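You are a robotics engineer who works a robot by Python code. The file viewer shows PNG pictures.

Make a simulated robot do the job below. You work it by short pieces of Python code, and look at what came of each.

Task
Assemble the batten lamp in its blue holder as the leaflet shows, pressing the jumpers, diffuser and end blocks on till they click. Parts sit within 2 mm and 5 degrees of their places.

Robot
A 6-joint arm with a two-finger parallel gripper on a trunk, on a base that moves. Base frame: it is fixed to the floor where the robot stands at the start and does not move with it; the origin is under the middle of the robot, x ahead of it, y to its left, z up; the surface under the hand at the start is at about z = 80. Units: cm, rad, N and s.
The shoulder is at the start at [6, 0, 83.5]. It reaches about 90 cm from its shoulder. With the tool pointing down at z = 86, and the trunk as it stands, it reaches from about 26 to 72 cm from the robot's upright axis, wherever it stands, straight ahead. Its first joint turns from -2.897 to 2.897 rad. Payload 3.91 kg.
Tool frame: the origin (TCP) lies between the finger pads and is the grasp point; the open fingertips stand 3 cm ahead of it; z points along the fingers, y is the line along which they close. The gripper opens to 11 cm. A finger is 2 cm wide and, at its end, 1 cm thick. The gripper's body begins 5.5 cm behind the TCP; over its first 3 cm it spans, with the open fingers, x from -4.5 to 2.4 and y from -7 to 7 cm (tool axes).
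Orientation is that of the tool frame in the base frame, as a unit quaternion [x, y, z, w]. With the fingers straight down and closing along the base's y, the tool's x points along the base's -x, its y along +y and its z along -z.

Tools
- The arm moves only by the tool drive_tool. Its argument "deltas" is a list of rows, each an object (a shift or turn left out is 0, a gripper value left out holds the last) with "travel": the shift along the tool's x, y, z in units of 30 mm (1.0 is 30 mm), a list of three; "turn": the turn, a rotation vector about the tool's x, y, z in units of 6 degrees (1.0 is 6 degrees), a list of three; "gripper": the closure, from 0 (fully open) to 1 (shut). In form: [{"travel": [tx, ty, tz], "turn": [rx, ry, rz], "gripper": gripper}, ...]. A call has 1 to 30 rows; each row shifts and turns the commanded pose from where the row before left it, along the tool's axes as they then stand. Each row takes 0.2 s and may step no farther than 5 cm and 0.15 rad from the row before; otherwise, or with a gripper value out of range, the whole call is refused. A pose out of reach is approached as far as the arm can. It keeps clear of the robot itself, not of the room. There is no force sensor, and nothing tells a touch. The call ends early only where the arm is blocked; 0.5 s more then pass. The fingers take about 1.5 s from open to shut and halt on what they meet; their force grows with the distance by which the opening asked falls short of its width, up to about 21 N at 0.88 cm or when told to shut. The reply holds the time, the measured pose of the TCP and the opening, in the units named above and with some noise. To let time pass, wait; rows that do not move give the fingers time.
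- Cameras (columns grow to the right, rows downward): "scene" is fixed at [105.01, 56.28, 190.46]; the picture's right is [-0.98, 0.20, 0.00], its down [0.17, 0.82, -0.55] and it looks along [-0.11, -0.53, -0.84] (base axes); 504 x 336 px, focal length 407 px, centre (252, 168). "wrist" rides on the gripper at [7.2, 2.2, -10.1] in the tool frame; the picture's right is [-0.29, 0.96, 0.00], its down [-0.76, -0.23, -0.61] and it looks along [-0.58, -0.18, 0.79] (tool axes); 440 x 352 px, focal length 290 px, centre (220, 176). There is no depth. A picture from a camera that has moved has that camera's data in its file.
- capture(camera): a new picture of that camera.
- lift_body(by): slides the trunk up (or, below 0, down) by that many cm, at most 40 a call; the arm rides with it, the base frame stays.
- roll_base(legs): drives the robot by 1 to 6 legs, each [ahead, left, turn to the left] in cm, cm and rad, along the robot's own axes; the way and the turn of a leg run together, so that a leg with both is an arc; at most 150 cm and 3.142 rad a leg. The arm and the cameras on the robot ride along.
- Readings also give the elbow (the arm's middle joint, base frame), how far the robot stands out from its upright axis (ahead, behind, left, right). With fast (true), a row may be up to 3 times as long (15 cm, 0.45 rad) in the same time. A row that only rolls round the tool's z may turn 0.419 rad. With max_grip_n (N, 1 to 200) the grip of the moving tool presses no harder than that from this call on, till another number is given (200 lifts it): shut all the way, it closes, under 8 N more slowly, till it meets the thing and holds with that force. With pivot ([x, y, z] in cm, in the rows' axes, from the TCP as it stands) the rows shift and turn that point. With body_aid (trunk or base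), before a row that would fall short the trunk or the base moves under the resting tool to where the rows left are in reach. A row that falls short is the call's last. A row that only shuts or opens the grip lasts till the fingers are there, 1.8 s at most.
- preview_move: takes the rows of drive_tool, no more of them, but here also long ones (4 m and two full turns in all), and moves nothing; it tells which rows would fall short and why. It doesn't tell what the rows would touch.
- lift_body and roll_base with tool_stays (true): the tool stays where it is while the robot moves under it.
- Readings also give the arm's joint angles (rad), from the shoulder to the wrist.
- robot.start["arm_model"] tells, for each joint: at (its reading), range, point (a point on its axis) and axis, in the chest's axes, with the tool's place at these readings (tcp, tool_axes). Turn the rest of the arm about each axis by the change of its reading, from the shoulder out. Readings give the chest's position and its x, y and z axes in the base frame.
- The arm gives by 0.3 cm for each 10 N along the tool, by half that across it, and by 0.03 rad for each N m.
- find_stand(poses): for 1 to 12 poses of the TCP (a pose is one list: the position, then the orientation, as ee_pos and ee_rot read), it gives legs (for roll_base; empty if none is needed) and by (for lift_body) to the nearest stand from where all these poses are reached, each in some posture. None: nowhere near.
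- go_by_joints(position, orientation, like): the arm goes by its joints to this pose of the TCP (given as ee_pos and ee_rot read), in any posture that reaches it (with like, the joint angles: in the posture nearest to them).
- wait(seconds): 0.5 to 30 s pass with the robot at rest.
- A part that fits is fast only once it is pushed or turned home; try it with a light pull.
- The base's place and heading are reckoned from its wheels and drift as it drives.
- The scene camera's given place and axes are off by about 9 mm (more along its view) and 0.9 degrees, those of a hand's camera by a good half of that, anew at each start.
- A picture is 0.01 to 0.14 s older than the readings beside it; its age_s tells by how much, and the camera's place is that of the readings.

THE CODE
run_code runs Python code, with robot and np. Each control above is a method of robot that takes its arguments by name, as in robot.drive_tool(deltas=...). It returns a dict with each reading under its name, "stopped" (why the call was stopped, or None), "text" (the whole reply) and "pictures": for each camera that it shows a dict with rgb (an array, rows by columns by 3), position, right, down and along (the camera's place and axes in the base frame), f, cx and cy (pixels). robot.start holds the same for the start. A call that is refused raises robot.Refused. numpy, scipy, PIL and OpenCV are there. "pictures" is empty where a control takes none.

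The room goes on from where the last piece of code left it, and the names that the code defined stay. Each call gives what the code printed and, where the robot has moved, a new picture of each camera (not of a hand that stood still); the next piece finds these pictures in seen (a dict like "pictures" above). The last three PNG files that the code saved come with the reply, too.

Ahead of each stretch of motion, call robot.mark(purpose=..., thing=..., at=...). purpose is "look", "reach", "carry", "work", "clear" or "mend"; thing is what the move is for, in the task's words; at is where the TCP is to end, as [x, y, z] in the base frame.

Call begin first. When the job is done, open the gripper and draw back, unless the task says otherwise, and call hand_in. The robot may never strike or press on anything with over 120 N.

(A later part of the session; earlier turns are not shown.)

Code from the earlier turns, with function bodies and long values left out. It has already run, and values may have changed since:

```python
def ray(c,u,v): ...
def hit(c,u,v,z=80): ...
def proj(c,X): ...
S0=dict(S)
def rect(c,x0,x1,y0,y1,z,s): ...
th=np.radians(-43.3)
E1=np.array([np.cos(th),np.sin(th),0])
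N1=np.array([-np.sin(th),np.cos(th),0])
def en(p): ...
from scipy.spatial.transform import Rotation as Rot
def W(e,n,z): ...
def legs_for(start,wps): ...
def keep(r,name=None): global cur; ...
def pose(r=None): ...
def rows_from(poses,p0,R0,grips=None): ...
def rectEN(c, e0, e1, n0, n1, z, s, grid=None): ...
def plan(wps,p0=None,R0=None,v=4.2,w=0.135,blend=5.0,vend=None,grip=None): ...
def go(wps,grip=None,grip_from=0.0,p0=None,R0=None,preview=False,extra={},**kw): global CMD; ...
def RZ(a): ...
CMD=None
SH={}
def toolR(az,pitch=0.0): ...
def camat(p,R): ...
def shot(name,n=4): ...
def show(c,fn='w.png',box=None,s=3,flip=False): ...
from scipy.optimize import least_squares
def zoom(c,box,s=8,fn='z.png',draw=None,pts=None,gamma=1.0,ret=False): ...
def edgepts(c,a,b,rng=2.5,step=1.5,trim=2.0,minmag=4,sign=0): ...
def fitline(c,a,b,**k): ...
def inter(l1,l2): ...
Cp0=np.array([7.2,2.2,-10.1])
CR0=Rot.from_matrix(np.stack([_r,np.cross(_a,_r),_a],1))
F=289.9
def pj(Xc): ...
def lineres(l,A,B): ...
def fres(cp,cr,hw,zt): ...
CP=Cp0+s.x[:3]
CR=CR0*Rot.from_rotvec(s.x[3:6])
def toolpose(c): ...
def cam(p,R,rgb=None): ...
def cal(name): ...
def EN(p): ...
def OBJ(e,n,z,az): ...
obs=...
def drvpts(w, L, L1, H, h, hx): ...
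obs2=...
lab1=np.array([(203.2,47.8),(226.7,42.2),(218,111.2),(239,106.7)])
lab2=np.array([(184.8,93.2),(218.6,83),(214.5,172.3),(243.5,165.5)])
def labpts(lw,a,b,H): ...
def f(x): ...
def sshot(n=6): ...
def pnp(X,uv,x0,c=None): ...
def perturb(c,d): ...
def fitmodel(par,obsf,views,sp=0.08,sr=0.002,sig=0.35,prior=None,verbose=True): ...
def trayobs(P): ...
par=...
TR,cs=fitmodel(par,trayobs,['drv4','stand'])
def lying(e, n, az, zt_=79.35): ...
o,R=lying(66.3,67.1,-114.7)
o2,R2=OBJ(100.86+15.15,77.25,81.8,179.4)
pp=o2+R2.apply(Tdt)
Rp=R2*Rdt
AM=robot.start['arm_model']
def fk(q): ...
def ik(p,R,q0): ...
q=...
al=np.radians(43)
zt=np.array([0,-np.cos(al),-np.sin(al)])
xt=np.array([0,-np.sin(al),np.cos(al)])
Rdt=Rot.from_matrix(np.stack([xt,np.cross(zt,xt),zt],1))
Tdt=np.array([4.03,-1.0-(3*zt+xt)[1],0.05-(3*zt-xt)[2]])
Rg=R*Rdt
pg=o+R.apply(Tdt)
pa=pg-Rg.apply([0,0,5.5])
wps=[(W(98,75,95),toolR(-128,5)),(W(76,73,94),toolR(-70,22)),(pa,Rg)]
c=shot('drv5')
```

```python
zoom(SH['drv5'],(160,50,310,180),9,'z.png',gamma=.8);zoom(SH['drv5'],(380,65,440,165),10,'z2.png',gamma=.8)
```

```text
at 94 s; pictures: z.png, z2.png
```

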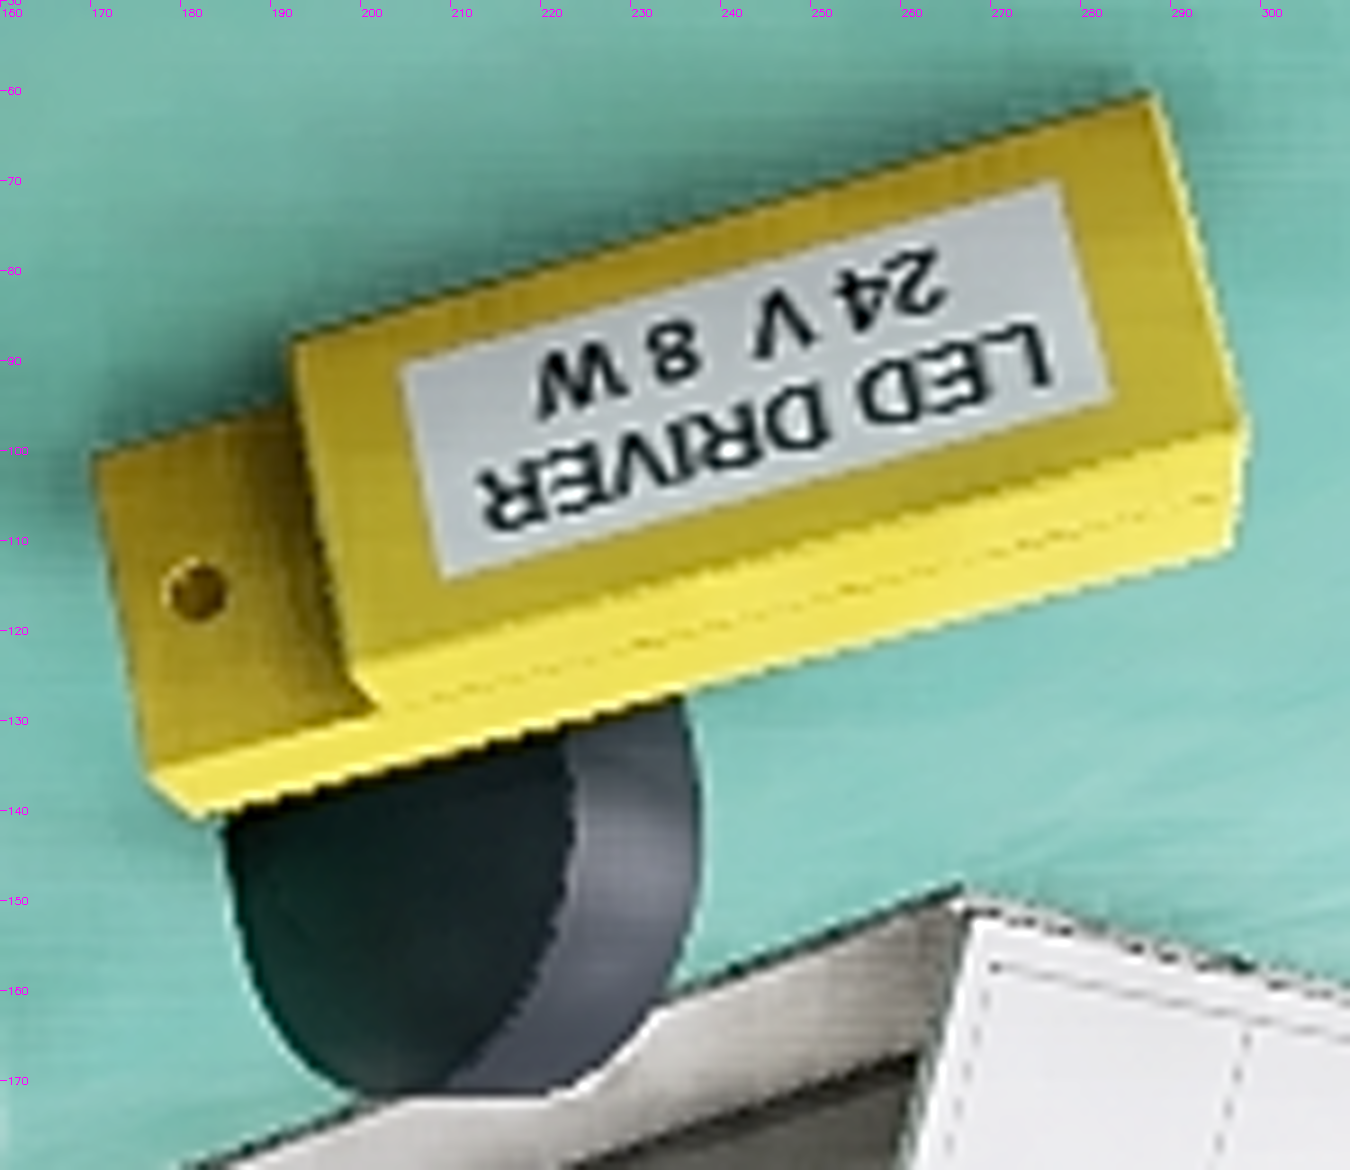

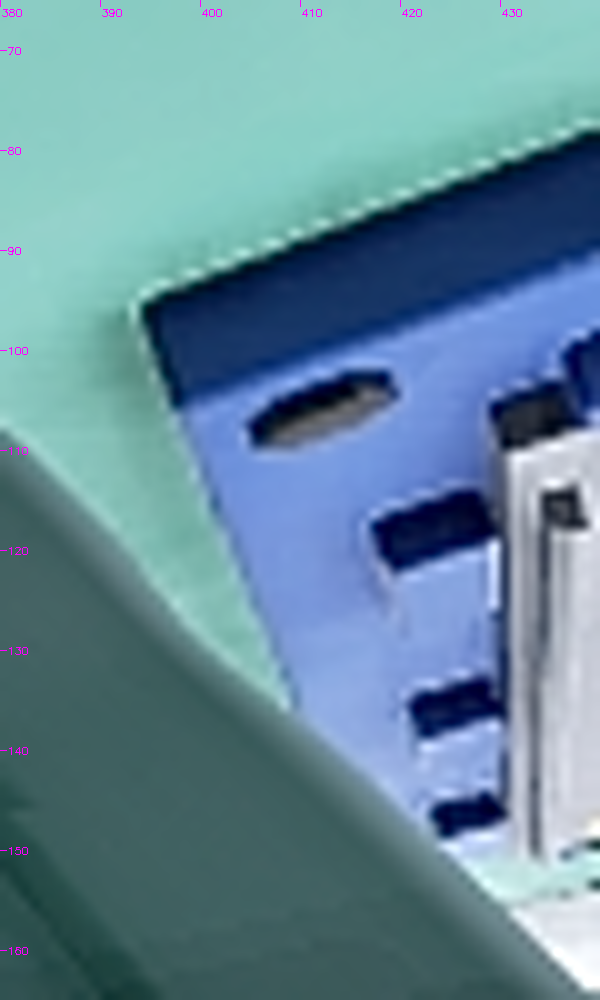

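```python
def drvM(P):
    w,L,L1,H,h=P['w'],P['L'],P['L1'],P['H'],P['h']
    return dict(b0m=(0,-w/2,0),b0p=(0,w/2,0),t0m=(0,-w/2,H),t0p=(0,w/2,H),t1m=(L1,-w/2,H),t1p=(L1,w/2,H),sm=(L,-w/2,h),sp=(L,w/2,h),hole=(P['hx'],0,h),
      l0m=(P['la'],-P['lw']/2,H+.02),l0p=(P['la'],P['lw']/2,H+.02),l1m=(P['lb'],-P['lw']/2,H+.02),l1p=(P['lb'],P['lw']/2,H+.02),b1p=(L,w/2,0),b1m=(L,-w/2,0),k1p=(L1,w/2,h))
nm='b0m b0p t0m t0p t1m t1p sm sp hole l0m l0p l1m l1p'.split()
O1=dict(zip(nm,np.vstack([obs,lab1])));O2=dict(zip(nm,np.vstack([obs2,lab2])))
O5=dict(t0m=(288,59.7),t0p=(299,96.7),t1m=(192.3,88),t1p=(198.8,123.7),sm=(170,100.6),sp=(176,135.7),hole=(181.6,115.4),l0m=(277.3,69.7),l0p=(283.7,94),l1m=(204.3,90.5),l1p=(209.2,114.5),b0p=(296.7,110.7),b1p=(182,141.2),k1p=(202,129.2))
def dobs(P):
    M=drvM(P);out=[]
    o,R=OBJ(P['e1'],P['n1'],P['zt'],P['a1'])
    for v,O in (('drv1',O1),('drv2',O2)): out+=[(v,o+R.apply(M[k]),O[k]) for k in O]
    o,R=lying(P['e2'],P['n2'],P['a2'],P['zt']+P['w']/2-1.3)
    out+=[('drv5',o+R.apply(M[k]),O5[k]) for k in O5]
    o,R=OBJ(P['e'],P['n'],P['z'],P['az']);T=lambda x,y,z=0:o+R.apply([x,y,z])
    out+=[('drv5',T(-P['hx_'],-P['hy_'],P['zt']-P['z']),(393.3,95.3)),('drv5',T(-P['hx_'],-P['hy_'],-P['hd']),(397.3,106)),('stand',T(-P['hx_'],-P['hy_'],-P['hd']),(130,105.3)),
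          ('drv5',T(-P['tx'],-P['ty']),(430.5,110)),('drv5',T(-P['tx'],-P['ty'],-P['hd']),(428.7,105.2))]
    return out+trayobs(P)
par=dict(w=2.6,L=8,L1=6.2,H=2.2,h=1.25,hx=7.4,lw=1.6,la=.77,lb=5.46,zt=79.4,e1=61.7,n1=65.5,a1=-94.3,e2=66.3,n2=67.1,a2=-114.7,hx_=21.5,hy_=5,hd=.6,**TR)
G,cs=fitmodel(par,dobs,['drv1','drv2','drv5','drv4','stand'])
```

```text
w=2.520(0.02) L=7.854(0.04) L1=6.049(0.03) H=2.049(0.04) h=1.179(0.04) hx=7.227(0.04) lw=1.595(0.02) la=0.759(0.01) lb=5.323(0.03) zt=79.947(0.09) e1=61.757(0.06) n1=65.575(0.06) a1=-94.316(0.12) e2=66.320(0.10) n2=67.589(0.08) a2=-116.031(0.34) hx_=21.432(0.08) hy_=4.999(0.03) hd=0.558(0.05) e=100.787(0.08) n=77.352(0.07) z=81.629(0.09) az=-0.516(0.11) tx=17.946(0.05) ty=2.593(0.02) o1=15.022(0.04) o0=7.298(0.05) oy=1.248(0.01) l0=16.603(0.04) l1=17.327(0.05) ly=1.148(0.01) lh=0.924(0.04) ph=0.642(0.05) p1=14.358(0.04) p2=9.978(0.04) p3=4.373(0.05) p4=-1.189(0.06) p5=-6.709(0.06) p6=-12.241(0.07) rx=15.741(0.04) ro=2.248(0.02) ri=1.999(0.02) rh=0.423(0.04)
res px [-1.1  0.4  0.3 -0.   0.  -0.2 -0.3  0.2  0.1  0.1 -0.1 -0.1  0.2 -0.1
 -0.3  0.2 -0.1  0.2  0.1 -0.1  0.3  0.   0.2 -0.5  0.  -0.1  0.   0.
  0.1  0.  -0.  -0.3 -1.2 -0.1  0.3  0.   0.1  0.3  0.2 -0.2 -0.3  0.3
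 -0.1  0.2 -0.1 -0.2  0.3  0.2  0.2 -0.1  0.1 -0.   0.2 -0.5 -0.3  1.1
 -0.5 -0.8  0.3  0.8 -0.1 -0.1  0.2  0.3  0.4  0.1  0.  -0.1 -0.  -0.
 -0.2  0.1 -0.2 -0.2 -0.2  0.3  0.  -0.3  0.7 -0.3  0.2 -0.  -0.   0.4
 -0.1  0.1  0.1  0.1 -0.1 -0.4 -0.5  0.1  0.   0.4 -0.  -0.2  0.  -0.
  0.  -0.   0.  -0.5  0.5 -0.3  0.4 -0.   0.2 -0.3  0.2  0.2  0.  -0.7
  0.   0.2  0.  -0.2 -0.1  0.5 -0.3 -0.3  0.1  0.1 -0.   0.1  0.1 -0.
  0.3  0.2 -0.5 -0.  -0.1  0.2 -0.2  0.   0.  -0.3  0.3 -0.5 -0.5  0.1
 -0.5  0.1  0.   0.   0.1  0.  -0.  -0.  -0.  -0.  -0.1 -0.2  0.   0.
 -0.1 -0.2 -0.1  0.1  0.6  0.5  0.5 -0.2  0.1  0.2  0.1 -0.1]
cam shifts [[-0.012  0.002 -0.037  0.     0.     0.   ]
 [ 0.012 -0.002  0.156 -0.001  0.001 -0.   ]
 [ 0.048  0.037 -0.037  0.002 -0.     0.001]
 [-0.075 -0.068 -0.032 -0.001  0.     0.   ]
 [ 0.019  0.024  0.006  0.001 -0.     0.002]]
at 94 s; pictures: none, as the robot has not moved
```

```python
def cam2tool(c):
    R=Rot.from_matrix(np.stack([c['right'],c['down'],c['along']],1))*CR.inv();return c['position']-R.apply(CP),R
def rel(est,tgt):
    """command that brings the tool from its estimated pose est to tgt"""
    return CMD[0]+(tgt[0]-est[0]),(tgt[1]*est[1].inv())*CMD[1]
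Tdt=np.array([G['L']/2,-0.97-(3*zt+xt)[1],0.05-(3*zt-xt)[2]])
o,R=lying(G['e2'],G['n2'],G['a2'],G['zt']+G['w']/2-1.3)
tg=(o+R.apply(Tdt),R*Rdt);est=cam2tool(cs['drv5']);print(EN(est[0]),EN(tg[0]),EN(CMD[0]))
robot.mark(purpose='mend',thing='driver',at=[float(v) for v in tg[0]])
t=rel(est,tg)
go([(t[0]-t[1].apply([0,0,3]),t[1]),t],v=2)
c=shot('drv6');zoom(c,(100,40,360,240),5)
```

```text
[58.54152622 66.13959931 86.37718252] [62.05555241 65.30115503 83.11326078] [58.63952022 66.18758363 86.54850482]
t 94.7 rows 4 at [62.09 65.27 83.34] err [-0.1  -0.01  0.06] [ 0.24 -0.38  0.26] gap 10.4 q [0.85, 1.246, 0.0, 0.585, 0.679, 1.639, -2.042]
cam in tool [  7.23   2.11 -10.02] [-0.5824 -0.1778  0.7932]
at 95 s; pictures: scene, wrist, z.png
```

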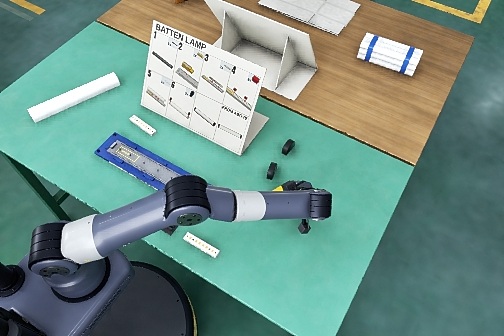

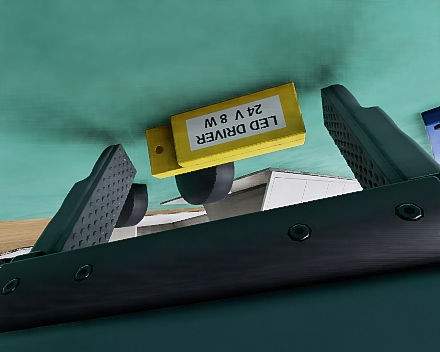

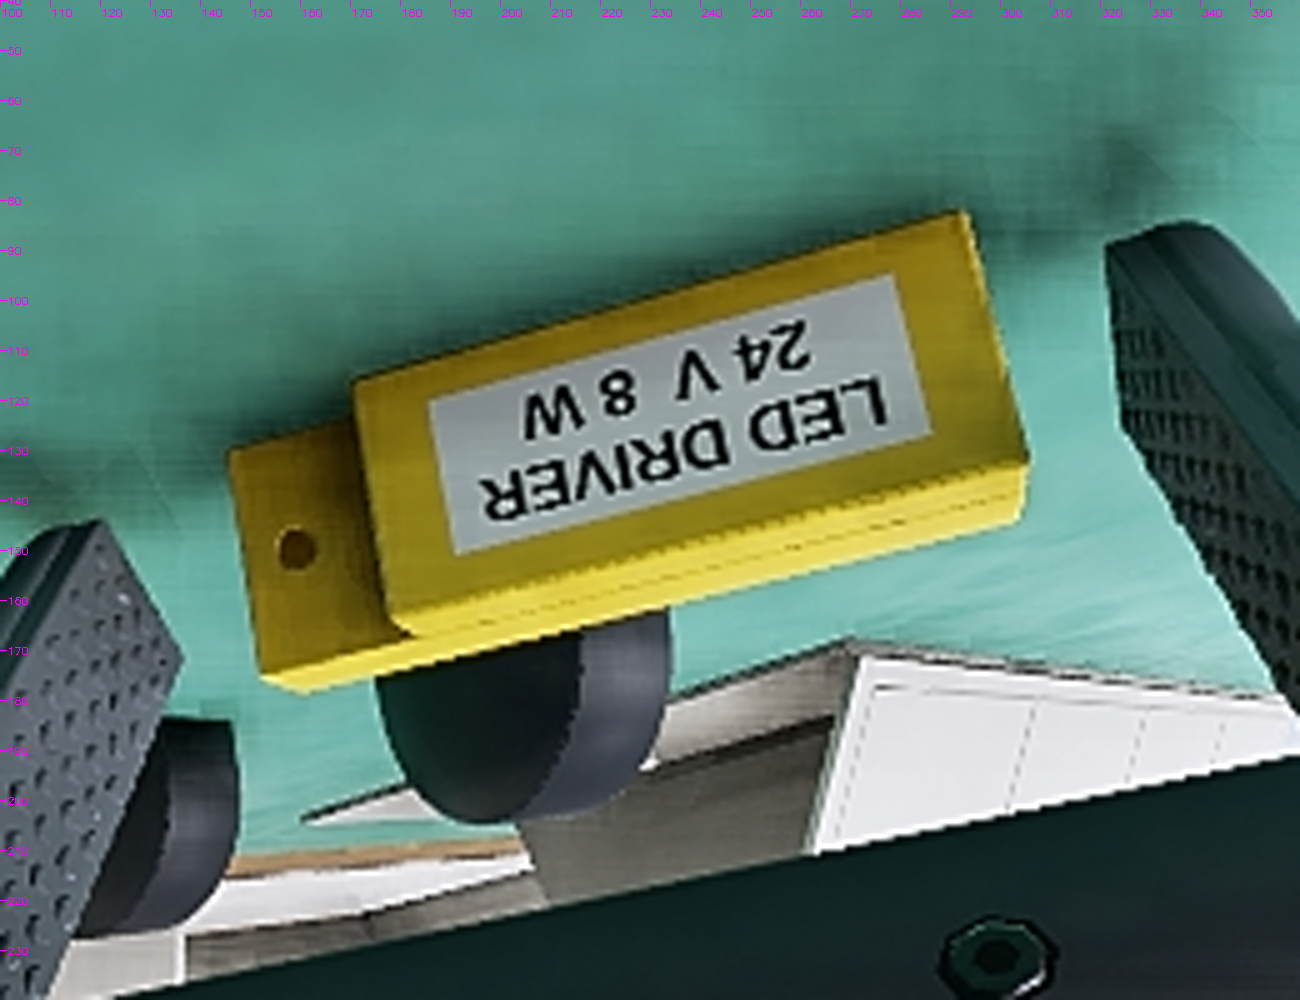

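```python
O6=dict(t0m=(292.7,81.7),t0p=(306,133),t1m=(170.7,116.3),t1p=(178.3,163.3),sm=(145.7,130.3),sp=(152,175),hole=(159.3,149.7),l0m=(278.4,94.7),l0p=(286.4,126),l1m=(185.5,120.3),l1p=(191,151),b0p=(303.8,143.3),b1p=(161,178.7))
M=drvM(G)
def inhand(O,M,x0):
    s=pnp(np.array([M[k] for k in O]),np.array([O[k] for k in O]),x0);print('res',np.abs(s.fun).max().round(2),s.fun.std().round(2));return s.x[:3],Rot.from_rotvec(s.x[3:])
hp,hR=inhand(O6,M,[*(-Rdt.inv().apply(Tdt)),*Rdt.inv().as_rotvec()])
print('TCP in driver',hR.inv().apply(-hp),'wanted',Tdt,'rot',np.degrees((hR*Rdt).as_rotvec()))
print('tips',hR.inv().apply(np.array([[.96,0,3],[-.96,0,3]])-hp))
```

```text
res 1.5 0.43
TCP in driver [4.00672894 2.13206314 2.87699616] wanted [3.92719449 1.90605946 2.82734878] rot [ 0.04415882 -1.03802566  0.19300076]
tips [[ 4.00774873 -0.74059402  1.58492811]
 [ 4.00126818  0.54318395  0.15724743]]
at 95 s; pictures: none, as the robot has not moved
```

```python
go([(CMD[0]+np.array([0,0,-0.2]),CMD[1])],v=1,grip=1-8.8/11)
r=keep(robot.drive_tool(deltas=[{'gripper':1.0}]));print(r['finger_gap'])
robot.mark(purpose='carry',thing='driver',at=[float(v) for v in W(112,75.5,84.6)])
go([(CMD[0]+np.array([0,0,5.0])+N1*1.0,CMD[1])],v=2,grip=1.0)
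c=shot('drv7');zoom(c,(100,40,360,240),5)
```

```text
t 95.4 rows 1 at [62.03 65.29 83.21] err [-0.13  0.04  0.13] [-0.31 -0.23 -0.01] gap 8.81 q [0.852, 1.25, 0.0, 0.585, 0.686, 1.637, -2.049]
7.95
t 97.8 rows 5 at [62.07 66.22 88.12] err [-0.15 -0.04  0.04] [0.24 0.01 0.12] gap 7.95 q [0.862, 1.154, 0.0, 0.62, 0.677, 1.686, -2.018]
cam in tool [  7.14   2.18 -10.09] [-0.5827 -0.1756  0.7935]
at 98 s; pictures: scene, wrist, z.png
```

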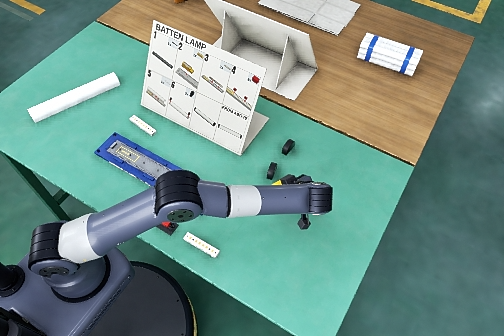

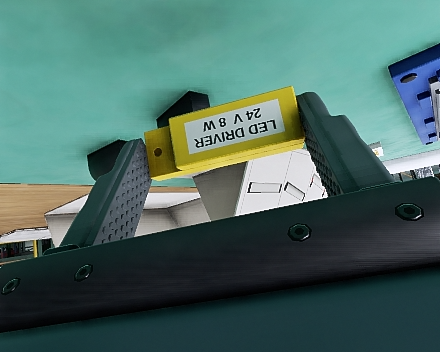

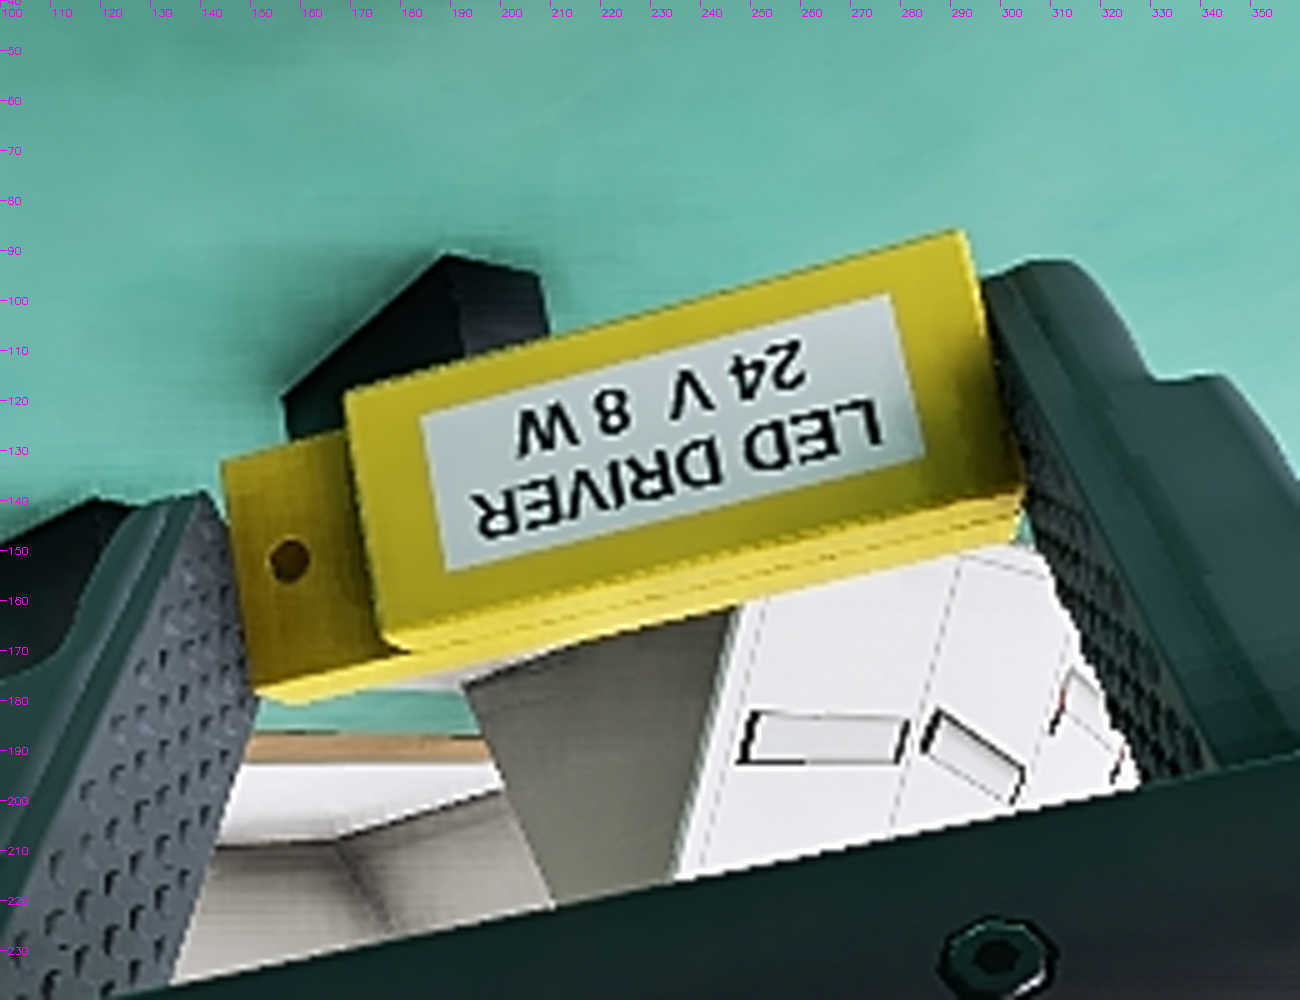

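```python
O7=dict(t0m=(292.3,85.5),t0p=(304.5,136.5),t1m=(168.5,118.6),t1p=(176.3,166.7),sm=(143.8,132.7),sp=(150,178),hole=(157.7,152.2),l0m=(277.5,98.4),l0p=(284.8,130.6),l1m=(184,122.8),l1p=(189.3,154.3),b0p=(303,147.3),b1p=(159,181))
k=7.92/G['L'];M={a:np.array(b)*k for a,b in drvM(G).items()};MD=M
hp,hR=inhand(O7,M,[*hp,*hR.as_rotvec()])
print('TCP in driver',hR.inv().apply(-hp),'rot',np.degrees((hR*Rdt).as_rotvec()),'tips',hR.inv().apply(np.array([[.96,0,3],[-.96,0,3]])-hp))
def tray(P=None):
    P=P or G;return OBJ(P['e'],P['n'],P['z'],P['az'])
def place(op,oR,hp,hR):
    """tool pose that puts a thing held at (hp,hR) at (op,oR)"""
    R=oR*hR.inv();return op-R.apply(hp),R
o,R=tray();xc=(G['o1']+G['o0'])/2
tg=place(o+R.apply([xc+7.92/2,0,2.5]),R*RZ(180),hp,hR);print(EN(tg[0]))
mid=Rot.concatenate([CMD[1],tg[1]]).mean()
wps=[(W(84,72,93),mid),(tg[0]+np.array([0,0,2.0])-E1*4,tg[1]),tg]
q=np.array(cur['joint angles'])
for p_,R_ in wps: q,cst=ik(p_,R_,q);print(q.round(2))
go(wps,preview=True)
```

```text
res 0.98 0.37
TCP in driver [3.91569709 2.00331633 2.94980061] rot [-0.15340459 -0.66094455  0.51470127] tips [[ 3.93249324 -0.86070847  1.63881633]
 [ 3.91527572  0.43237377  0.2196469 ]]
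[111.97261567  75.24808495  87.07867372]
[ 0.38  0.61 -0.    1.31  0.11  1.44 -0.98]
[-0.17  0.88  0.    1.16  0.13  1.92  0.16]
[-0.24  0.93  0.    1.14  0.19  1.89  0.22]
17 every row is in reach
at 98 s; pictures: scene, wrist
```

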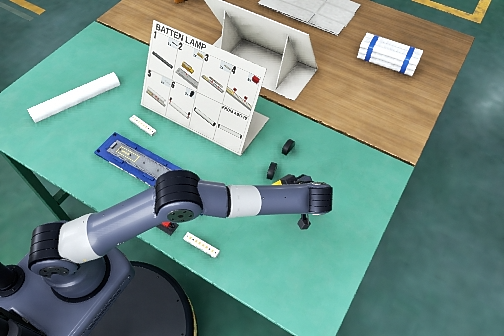

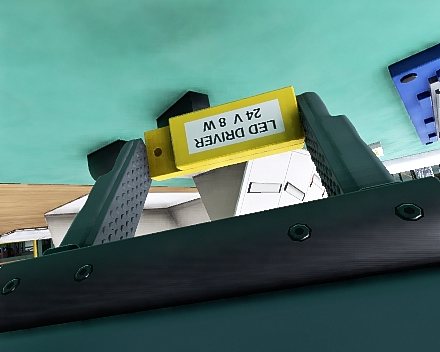

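```python
robot.mark(purpose='carry',thing='driver',at=[float(v) for v in tg[0]-np.array([0,0,2.4])])
go(wps,v=3.6,w=0.11,grip=1.0)
c=shot('drv8');show(c)
```

```text
t 102.8 rows 20 at [112.08  75.35  87.42] err [ 0.14 -0.    0.34] [0.13 0.13 0.22] gap 7.95 q [-0.244, 0.923, 0.0, 1.141, 0.183, 1.888, 0.216]
cam in tool [  7.09   2.1  -10.06] [-0.5812 -0.1754  0.7946]
at 103 s; pictures: scene, wrist, w.png
```

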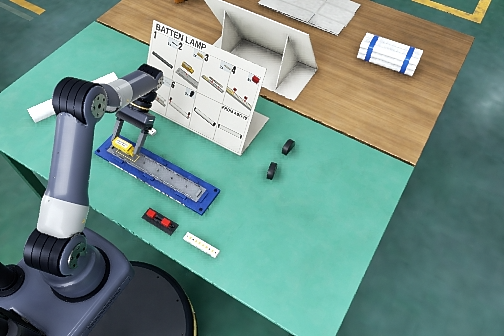

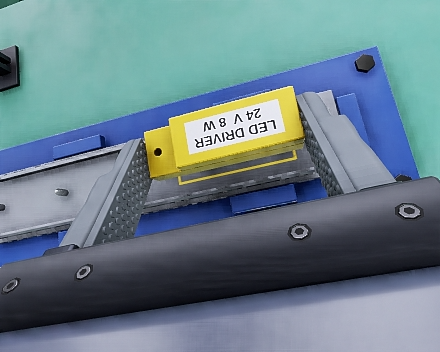

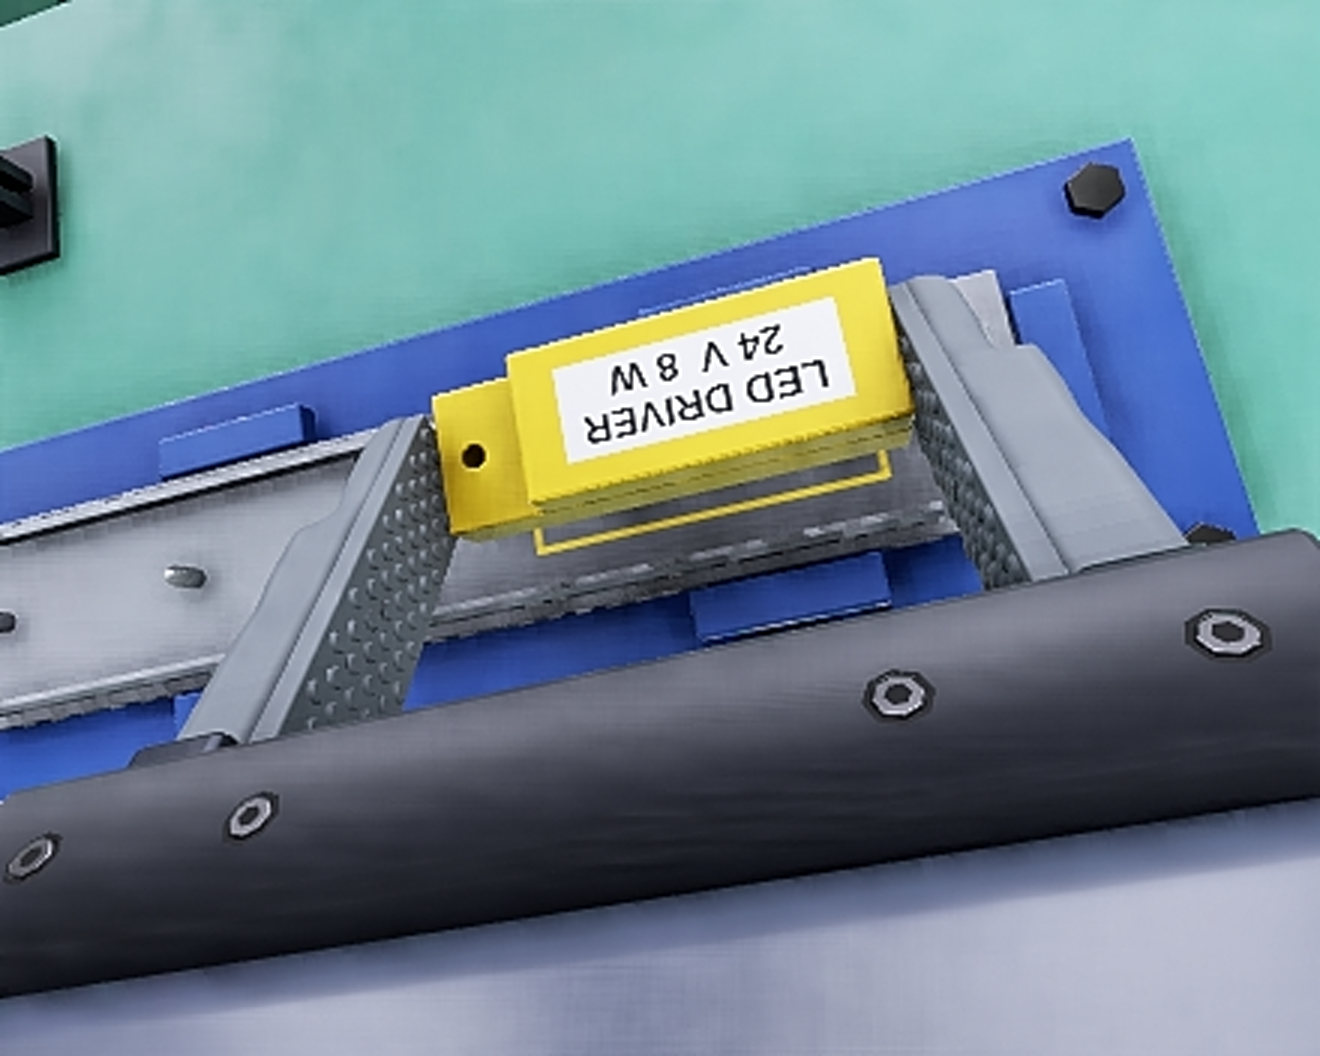

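```python
c=SH['drv8']
zoom(c,(135,75,315,215),8,'z.png');zoom(c,(290,35,440,195),7,'z2.png');zoom(c,(0,125,140,250),8,'z3.png')
```

```text
at 103 s; pictures: z.png, z2.png, z3.png
```

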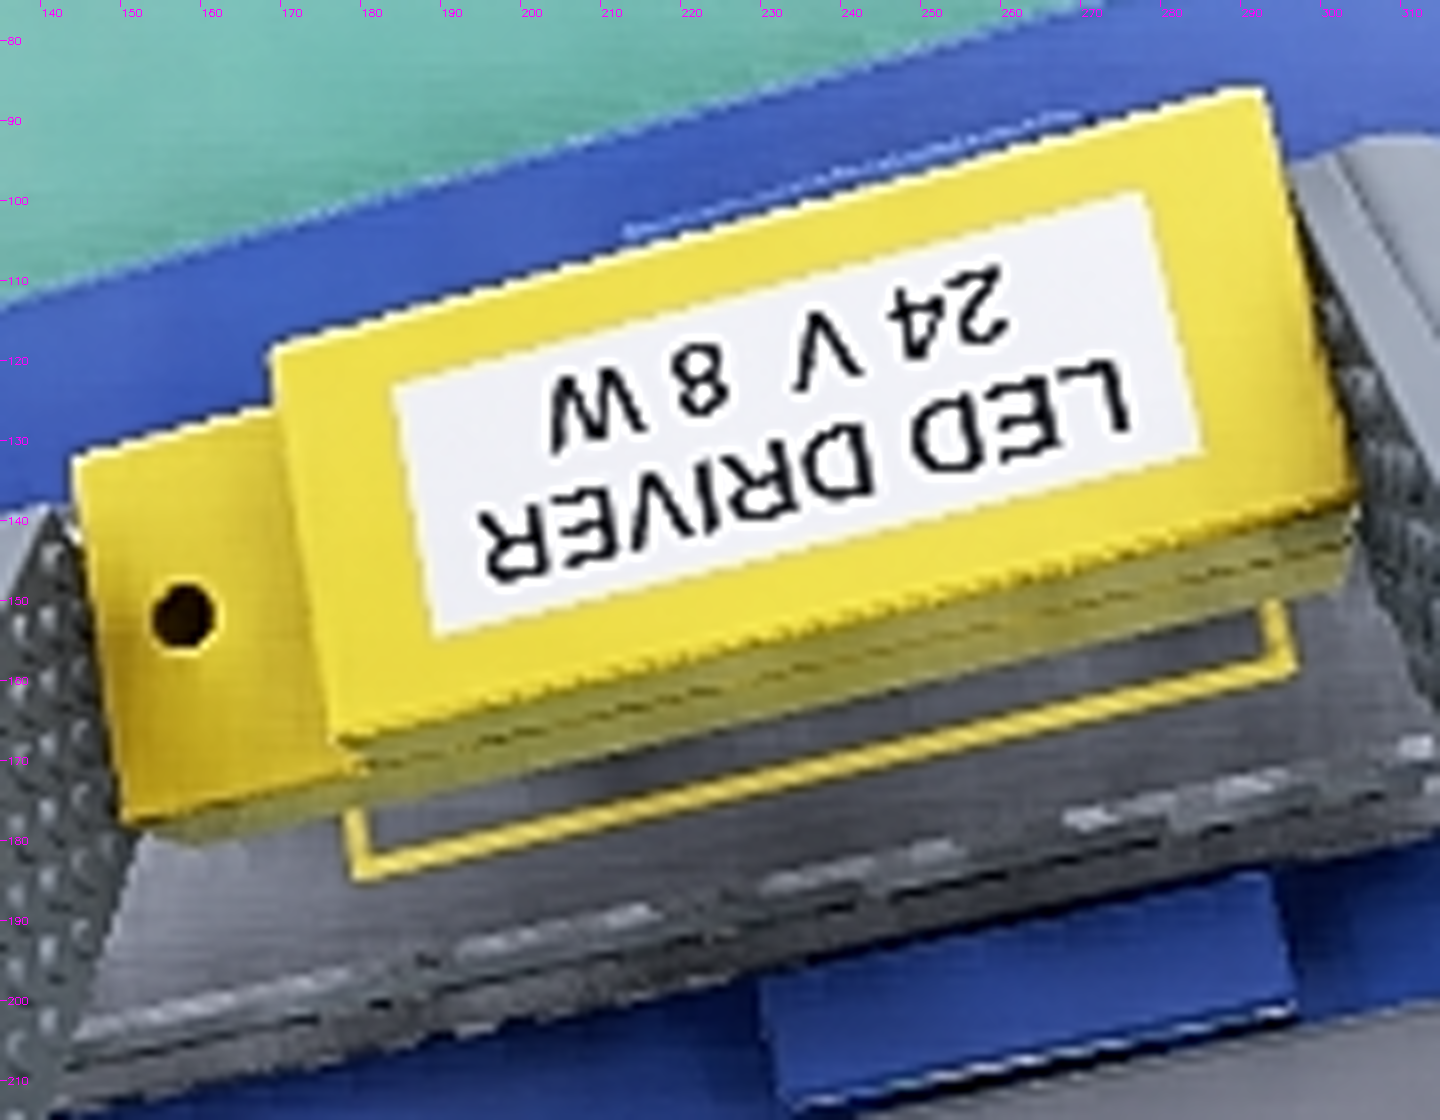

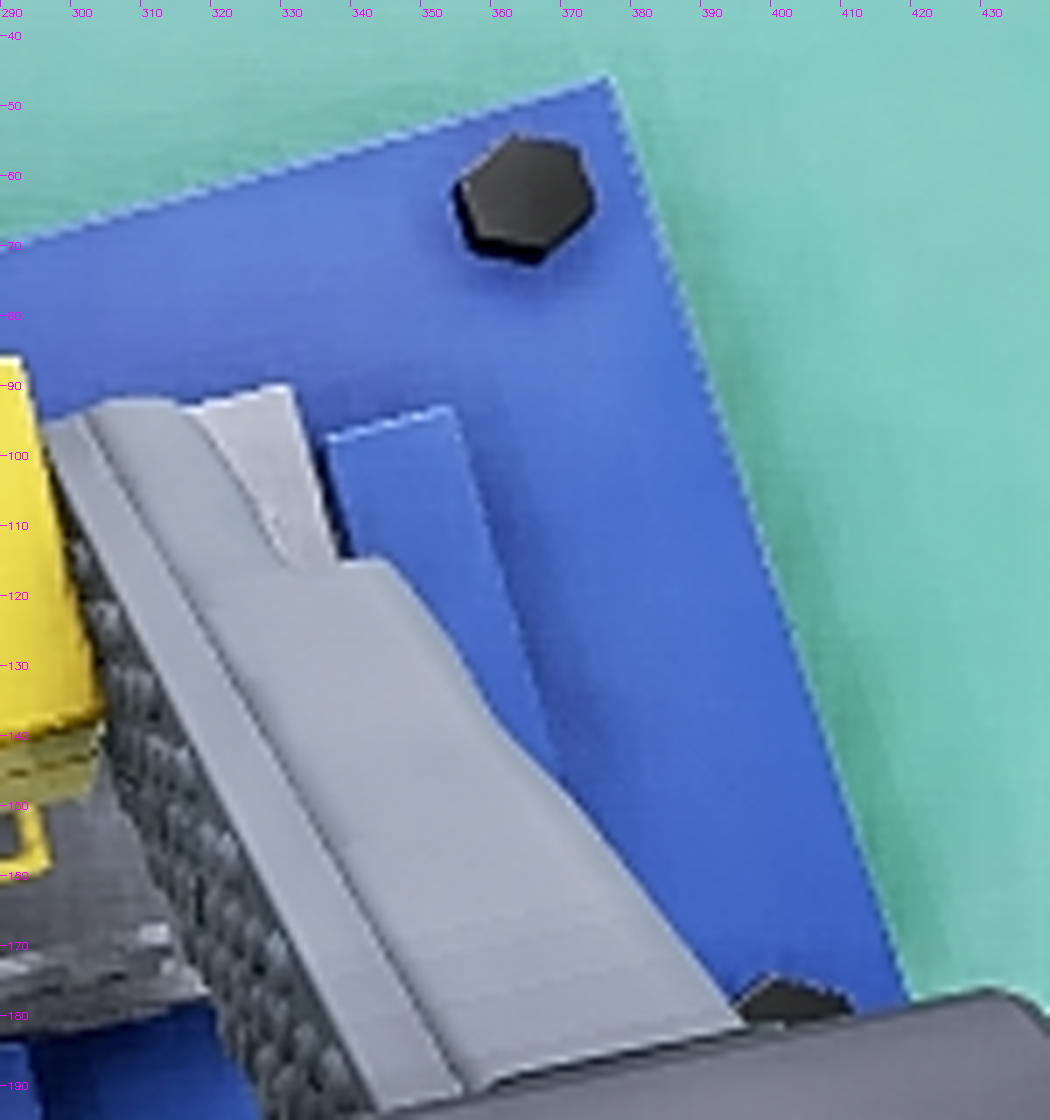

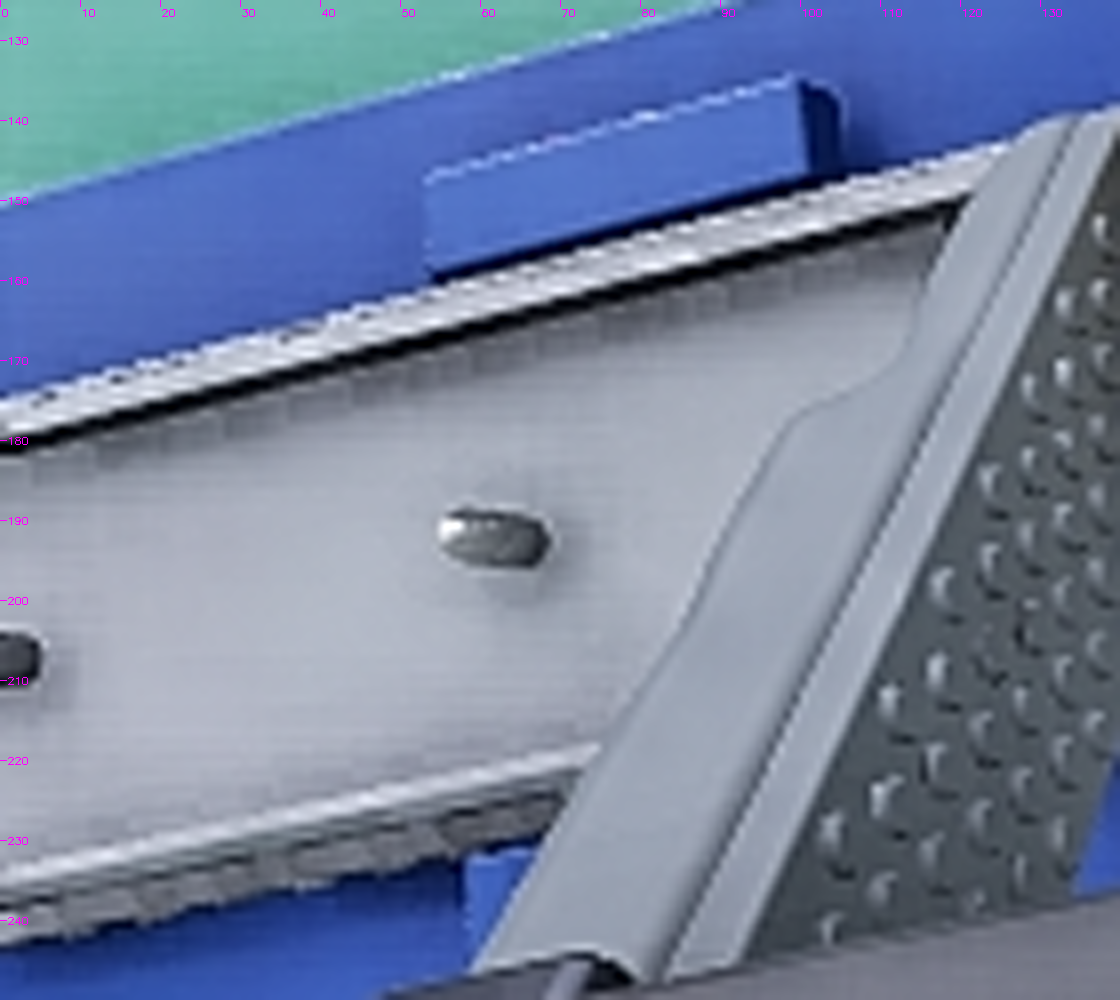

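```python
def fitall(par,obsf,views,prior=None,sp=0.08,sr=0.002,sig=0.35,he=True,verbose=1):
    global CP,CR
    ks=list(par);tp={v:toolpose(SH[v]) for v in views};K=len(ks)
    def unpack(x):
        P_=dict(zip(ks,x));cp=CP+x[K:K+3];cr=CR*Rot.from_rotvec(x[K+3:K+6]);d=x[K+6:].reshape(-1,6);cs={};T={}
        for i,v in enumerate(views):
            p=tp[v][0]+d[i,:3];R=Rot.from_rotvec(d[i,3:])*tp[v][1];Mx=(R*cr).as_matrix();T[v]=(p,R)
            cs[v]=dict(position=p+R.apply(cp),right=Mx[:,0],down=Mx[:,1],along=Mx[:,2],f=F,cx=220.,cy=176.,rgb=SH[v]['rgb'])
        Mx=cr.as_matrix();cs['tool']=dict(position=cp,right=Mx[:,0],down=Mx[:,1],along=Mx[:,2],f=F,cx=220.,cy=176.)
        return P_,cp,cr,d,cs,T
    def f(x):
        P_,cp,cr,d,cs,T=unpack(x);res=[]
        for v,X,uv in obsf(P_):
            if isinstance(X,tuple): res+=lineres(np.array(uv,float),proj(cs[v],X[0]),proj(cs[v],X[1]))
            else: res+=list(proj(cs[v],X)-np.array(uv))
        f.n=len(res);res=list(np.array(res)/sig)
        for k,(m,s_) in (prior or {}).items(): res.append((P_[k]-m)/s_)
        if he: res+=list(np.array(fres(cp,cr,P_.get('hw',.957),3.0))/0.5)+list((cp-Cp0)/.4)+list((CR0.inv()*cr).as_rotvec()/.008)
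        else: res+=list(x[K:K+6]*1e4)
        return np.concatenate([res,(d[:,:3]/sp).ravel(),(d[:,3:]/sr).ravel()])
    s=least_squares(f,np.concatenate([[par[k] for k in ks],np.zeros(6+6*len(views))]),loss='soft_l1',f_scale=1.5,x_scale='jac')
    sd=np.sqrt(np.diag(np.linalg.pinv(s.jac.T@s.jac)));P_,cp,cr,d,cs,T=unpack(s.x)
    if verbose:
        print(' '.join('%s=%.3f(%.2f)'%(k,s.x[i],sd[i]) for i,k in enumerate(ks)))
        rr=s.fun[:f.n].reshape(-1,2)*sig;ob=obsf(P_);print('rms',rr.std().round(2),[(ob[i][0],np.round(ob[i][2],0).tolist(),rr[i].round(1).tolist()) for i in range(len(rr)) if abs(rr[i]).max()>0.9])
        print('shifts',{v:np.round(d[i,:3],2).tolist() for i,v in enumerate(views)})
        if he: print('mount',cp.round(3),np.degrees((CR0.inv()*cr).as_rotvec()).round(2),sd[K:K+6].round(3))
    if he: CP,CR=cp,cr
    return P_,cs,T
c=SH['drv8'];c4=SH['drv4']
L8=dict(hn=fitline(c,(5,149.6),(372,46.9)),he=fitline(c,(378,49),(419,174)),ol=fitline(c,(181,185),(296,159),rng=1.2),rl=fitline(c,(3,181.2),(115,153.3),rng=1.2))
L4=dict(hn=fitline(c4,(86,82),(153,198)),te=fitline(c4,(97,42),(171,15.3),rng=1.5),tn=fitline(c4,(97,44.5),(113,73),rng=1.5),ts=fitline(c4,(174,17),(184,49),rng=1.5))
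def held(P,sfx=''): return np.array([P['hx0'+sfx],P['hy0'+sfx],P['hz0'+sfx]]),Rot.from_rotvec([P['ra'+sfx],P['rb'+sfx],P['rc'+sfx]])
def tobs8(P):
    o,R=tray(P);T=lambda x,y,z=0:o+R.apply([x,y,z]);v='drv8';hx,hy,hd=P['hx_'],P['hy_'],P['hd']
    return [(v,T(P['o0'],-P['oy']),(179.2,185.4)),(v,T(P['o1'],-P['oy']),(297.4,158.7)),(v,T(P['tx'],P['ty']),(331.5,89.6)),
      (v,T(P['p4'],0),(64.8,192.5)),(v,T(P['p4'],0,P['ph']),(57.8,191.3)),(v,T(P['p5'],0),(1.7,207.7)),
      (v,(T(0,hy,-hd),T(hx,hy,-hd)),L8['hn']),(v,(T(hx,0,-hd),T(hx,hy,-hd)),L8['he']),(v,(T(0,-P['oy']),T(10,-P['oy'])),L8['ol']),(v,(T(0,P['ri']),T(10,P['ri'])),L8['rl']),
      ('drv4',(T(0,hy,-hd),T(hx,hy,-hd)),L4['hn']),('drv4',(T(P['tx'],0),T(P['tx'],1)),L4['te']),('drv4',(T(10,P['ty']),T(18,P['ty'])),L4['tn']),('drv4',(T(10,-P['ty']),T(18,-P['ty'])),L4['ts']),
      ('stand',T(-hx,hy,-hd),(100.7,46.8)),('stand',T(hx,-hy,-hd),(392.7,28.3))]
def obsA(P):
    M=drvM(P);hp,hR=held(P)
    return dobs(P)+tobs8(P)+[('tool',hp+hR.apply(M[k]),O7[k]) for k in O7]
par=dict(G);par.update(dict(zip(['hx0','hy0','hz0','ra','rb','rc'],[*hp,*hR.as_rotvec()])));par['hw']=.957
G,cs,T=fitall(par,obsA,['drv1','drv2','drv5','drv4','stand','drv8'],prior={'L':(7.93,.04),'w':(2.55,.04)})
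hp,hR=held(G);p,R=T['drv8'];o,Rt=tray();M=drvM(G)
for k,X in dict(tall=(0,0,0),step=(G['L'],0,0)).items(): print(k,Rt.inv().apply(p+R.apply(hp+hR.apply(X))-o).round(3))
print('outline',G['o1'],G['o0'],'tilt',np.degrees((Rt.inv()*R*hR*RZ(180)).as_rotvec()))
```

```text
w=2.529(0.01) L=7.927(0.03) L1=6.103(0.02) H=2.031(0.03) h=1.139(0.03) hx=7.297(0.03) lw=1.606(0.01) la=0.772(0.01) lb=5.362(0.02) zt=79.843(0.08) e1=61.725(0.06) n1=65.576(0.06) a1=-94.095(0.16) e2=66.399(0.10) n2=67.577(0.08) a2=-115.752(0.36) hx_=21.429(0.05) hy_=4.915(0.02) hd=0.686(0.05) e=100.802(0.06) n=77.406(0.05) z=81.623(0.08) az=-0.309(0.12) tx=17.947(0.05) ty=2.573(0.01) o1=15.023(0.04) o0=7.325(0.04) oy=1.247(0.01) l0=16.611(0.04) l1=17.336(0.05) ly=1.150(0.01) lh=0.922(0.04) ph=0.673(0.03) p1=14.369(0.04) p2=9.987(0.04) p3=4.375(0.05) p4=-1.219(0.04) p5=-6.713(0.05) p6=-12.241(0.07) rx=15.748(0.04) ro=2.251(0.02) ri=1.997(0.01) rh=0.425(0.04) hx0=-0.799(0.05) hy0=3.924(0.02) hz0=3.395(0.08) ra=-1.739(0.01) rb=1.728(0.01) rc=-0.766(0.01) hw=0.959(0.01)
rms 0.31 [('drv1', [197.0, 30.0], [-1.1, 0.4]), ('drv2', [226.0, 63.0], [-1.3, -0.2]), ('drv5', [299.0, 97.0], [-0.3, 1.1]), ('drv5', [430.0, 110.0], [-0.0, 1.2])]
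shifts {'drv1': [-0.02, 0.01, -0.02], 'drv2': [0.02, -0.01, 0.12], 'drv5': [0.07, 0.04, -0.09], 'drv4': [-0.0, -0.04, -0.03], 'stand': [0.0, 0.03, 0.01], 'drv8': [-0.07, -0.03, 0.03]}
mount [  6.935   2.227 -10.238] [ 0.4  -0.33 -0.54] [0.026 0.025 0.033 0.002 0.002 0.002]
tall [15.116 -0.078  2.903]
step [ 7.19  -0.102  2.874]
outline 15.023224033403398 7.325498266538469 tilt [ 0.29155987 -0.208975    0.17230151]
at 103 s; pictures: none, as the robot has not moved
```

```python
tg=place(o+Rt.apply([11.16+G['L']/2,0,0.15]),Rt*RZ(180),hp,hR)
t=rel(T['drv8'],tg)
robot.mark(purpose='carry',thing='driver',at=[float(v) for v in tg[0]])
go([(t[0]+np.array([0,0,1.5]),t[1],1.0),(t[0],t[1],0.45)],blend=0.5,grip=1.0)
c=shot('drv9');zoom(c,(100,40,380,240),5)
```

```text
t 104.5 rows 7 at [112.05  75.36  84.56] err [ 0.05 -0.04  0.21] [-0.08 -0.13  0.01] gap 7.95 q [-0.241, 0.965, 0.0, 1.157, 0.183, 1.827, 0.206]
cam in tool [  7.15   1.91 -10.22] [-0.5819 -0.1761  0.7939]
at 104 s; pictures: scene, wrist, z.png
```

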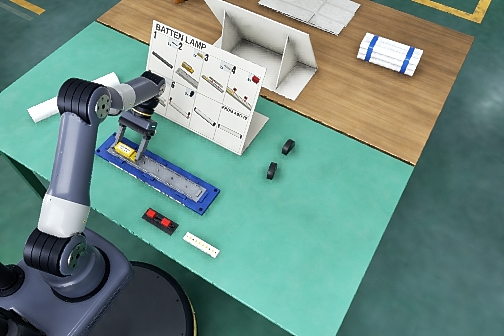

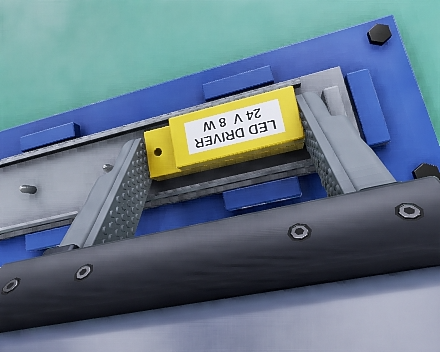

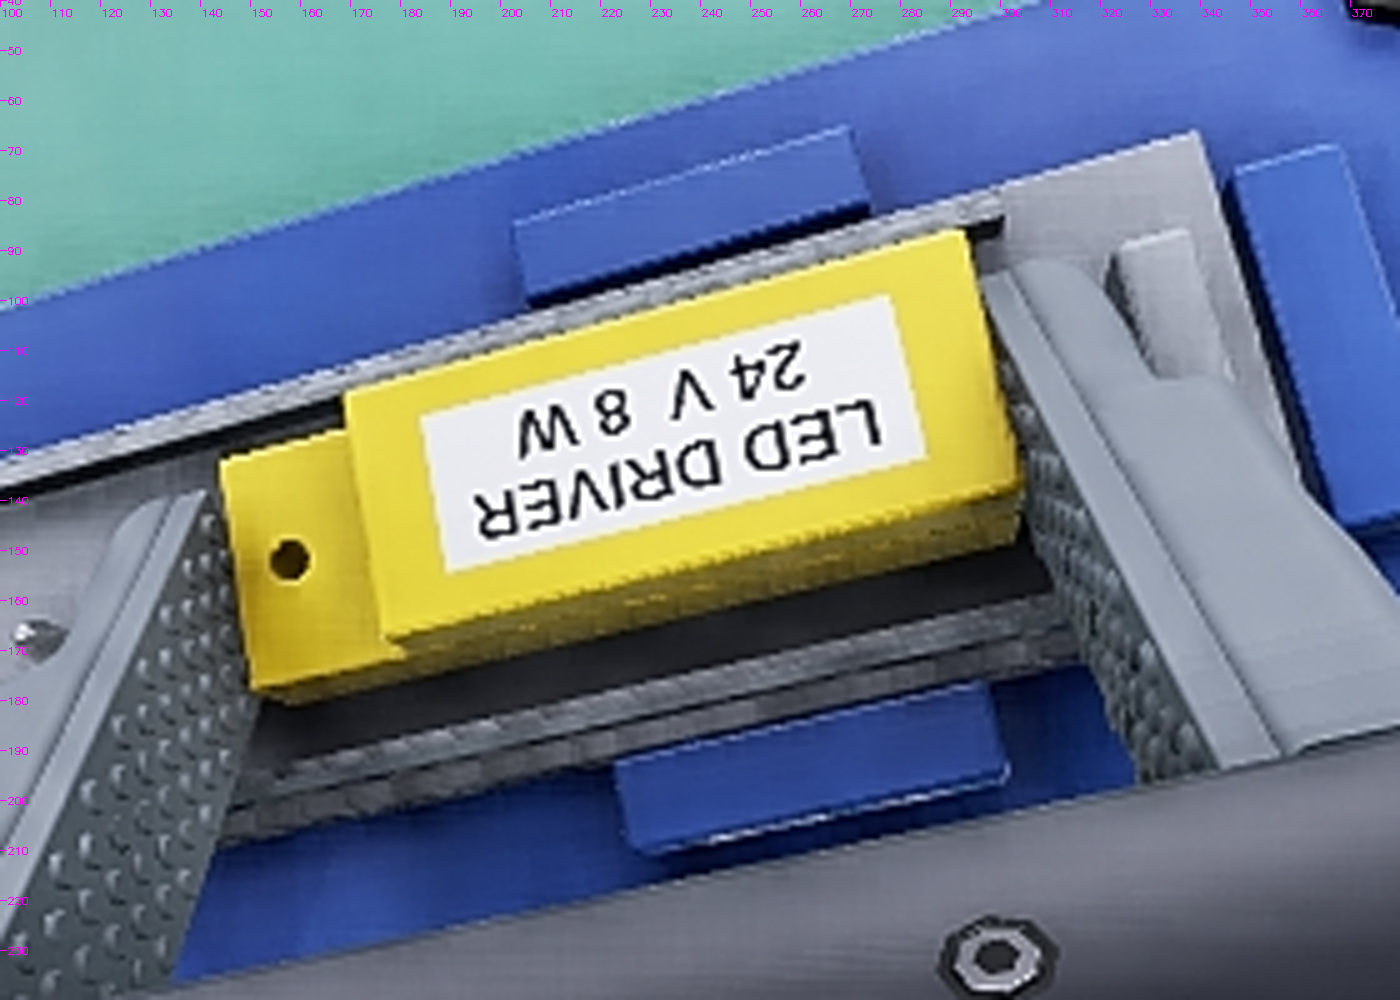

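```python
c4=cs['drv4'];cS=cs['stand']
print([EN(hit(c4,*q,81.1)).round(2) for q in [(320.8,94),(352.5,89.7),(337,82.8),(339.3,52)]],[EN(hit(cS,*q,81.1)).round(2) for q in [(322.5,91.5),(382.8,82.6),(370,84.2)]])
h1=hit(cS,322.5,91.5,81.1);h2=hit(cS,382.8,82.6,81.1);bc=(h1+h2)/2;d=EN(h1-h2);baz=np.degrees(np.arctan2(d[1],d[0]))-360;print(EN(bc),baz)
robot.mark(purpose='clear',thing='driver',at=[float(v) for v in CMD[0]+np.array([0,0,4])])
r=keep(robot.drive_tool(deltas=[{'gripper':1-8.45/11}]));print(r['finger_gap'])
c=shot('drv10')
p0,R0=CMD
pa=bc.copy();pa[2]=89.5;pa=pa+E1*1.0
robot.mark(purpose='reach',thing='LED board 1',at=[float(v) for v in np.array([bc[0],bc[1],83.4])])
wps=[(p0+np.array([0,0,3.8])-N1*1.0,R0,1.6),(W(115,69,91.5),Rot.concatenate([R0,toolR(baz)]).mean()),(pa,toolR(baz))]
go(wps,preview=True)
zoom(c,(100,40,380,240),5)
```

```text
[array([111.12,  66.76,  81.1 ]), array([110.79,  64.63,  81.1 ]), array([111.6 ,  65.63,  81.1 ]), array([113.6 ,  65.36,  81.1 ])] [array([111.48,  65.64,  81.1 ]), array([120.99,  64.39,  81.1 ]), array([119. ,  64.7,  81.1])]
[116.23198865  65.01352509  81.1       ] -187.52207862126332
8.42
cam in tool [  7.21   2.11 -10.18] [-0.583  -0.1763  0.7931]
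18 every row is in reach
at 105 s; pictures: scene, wrist, z.png
```

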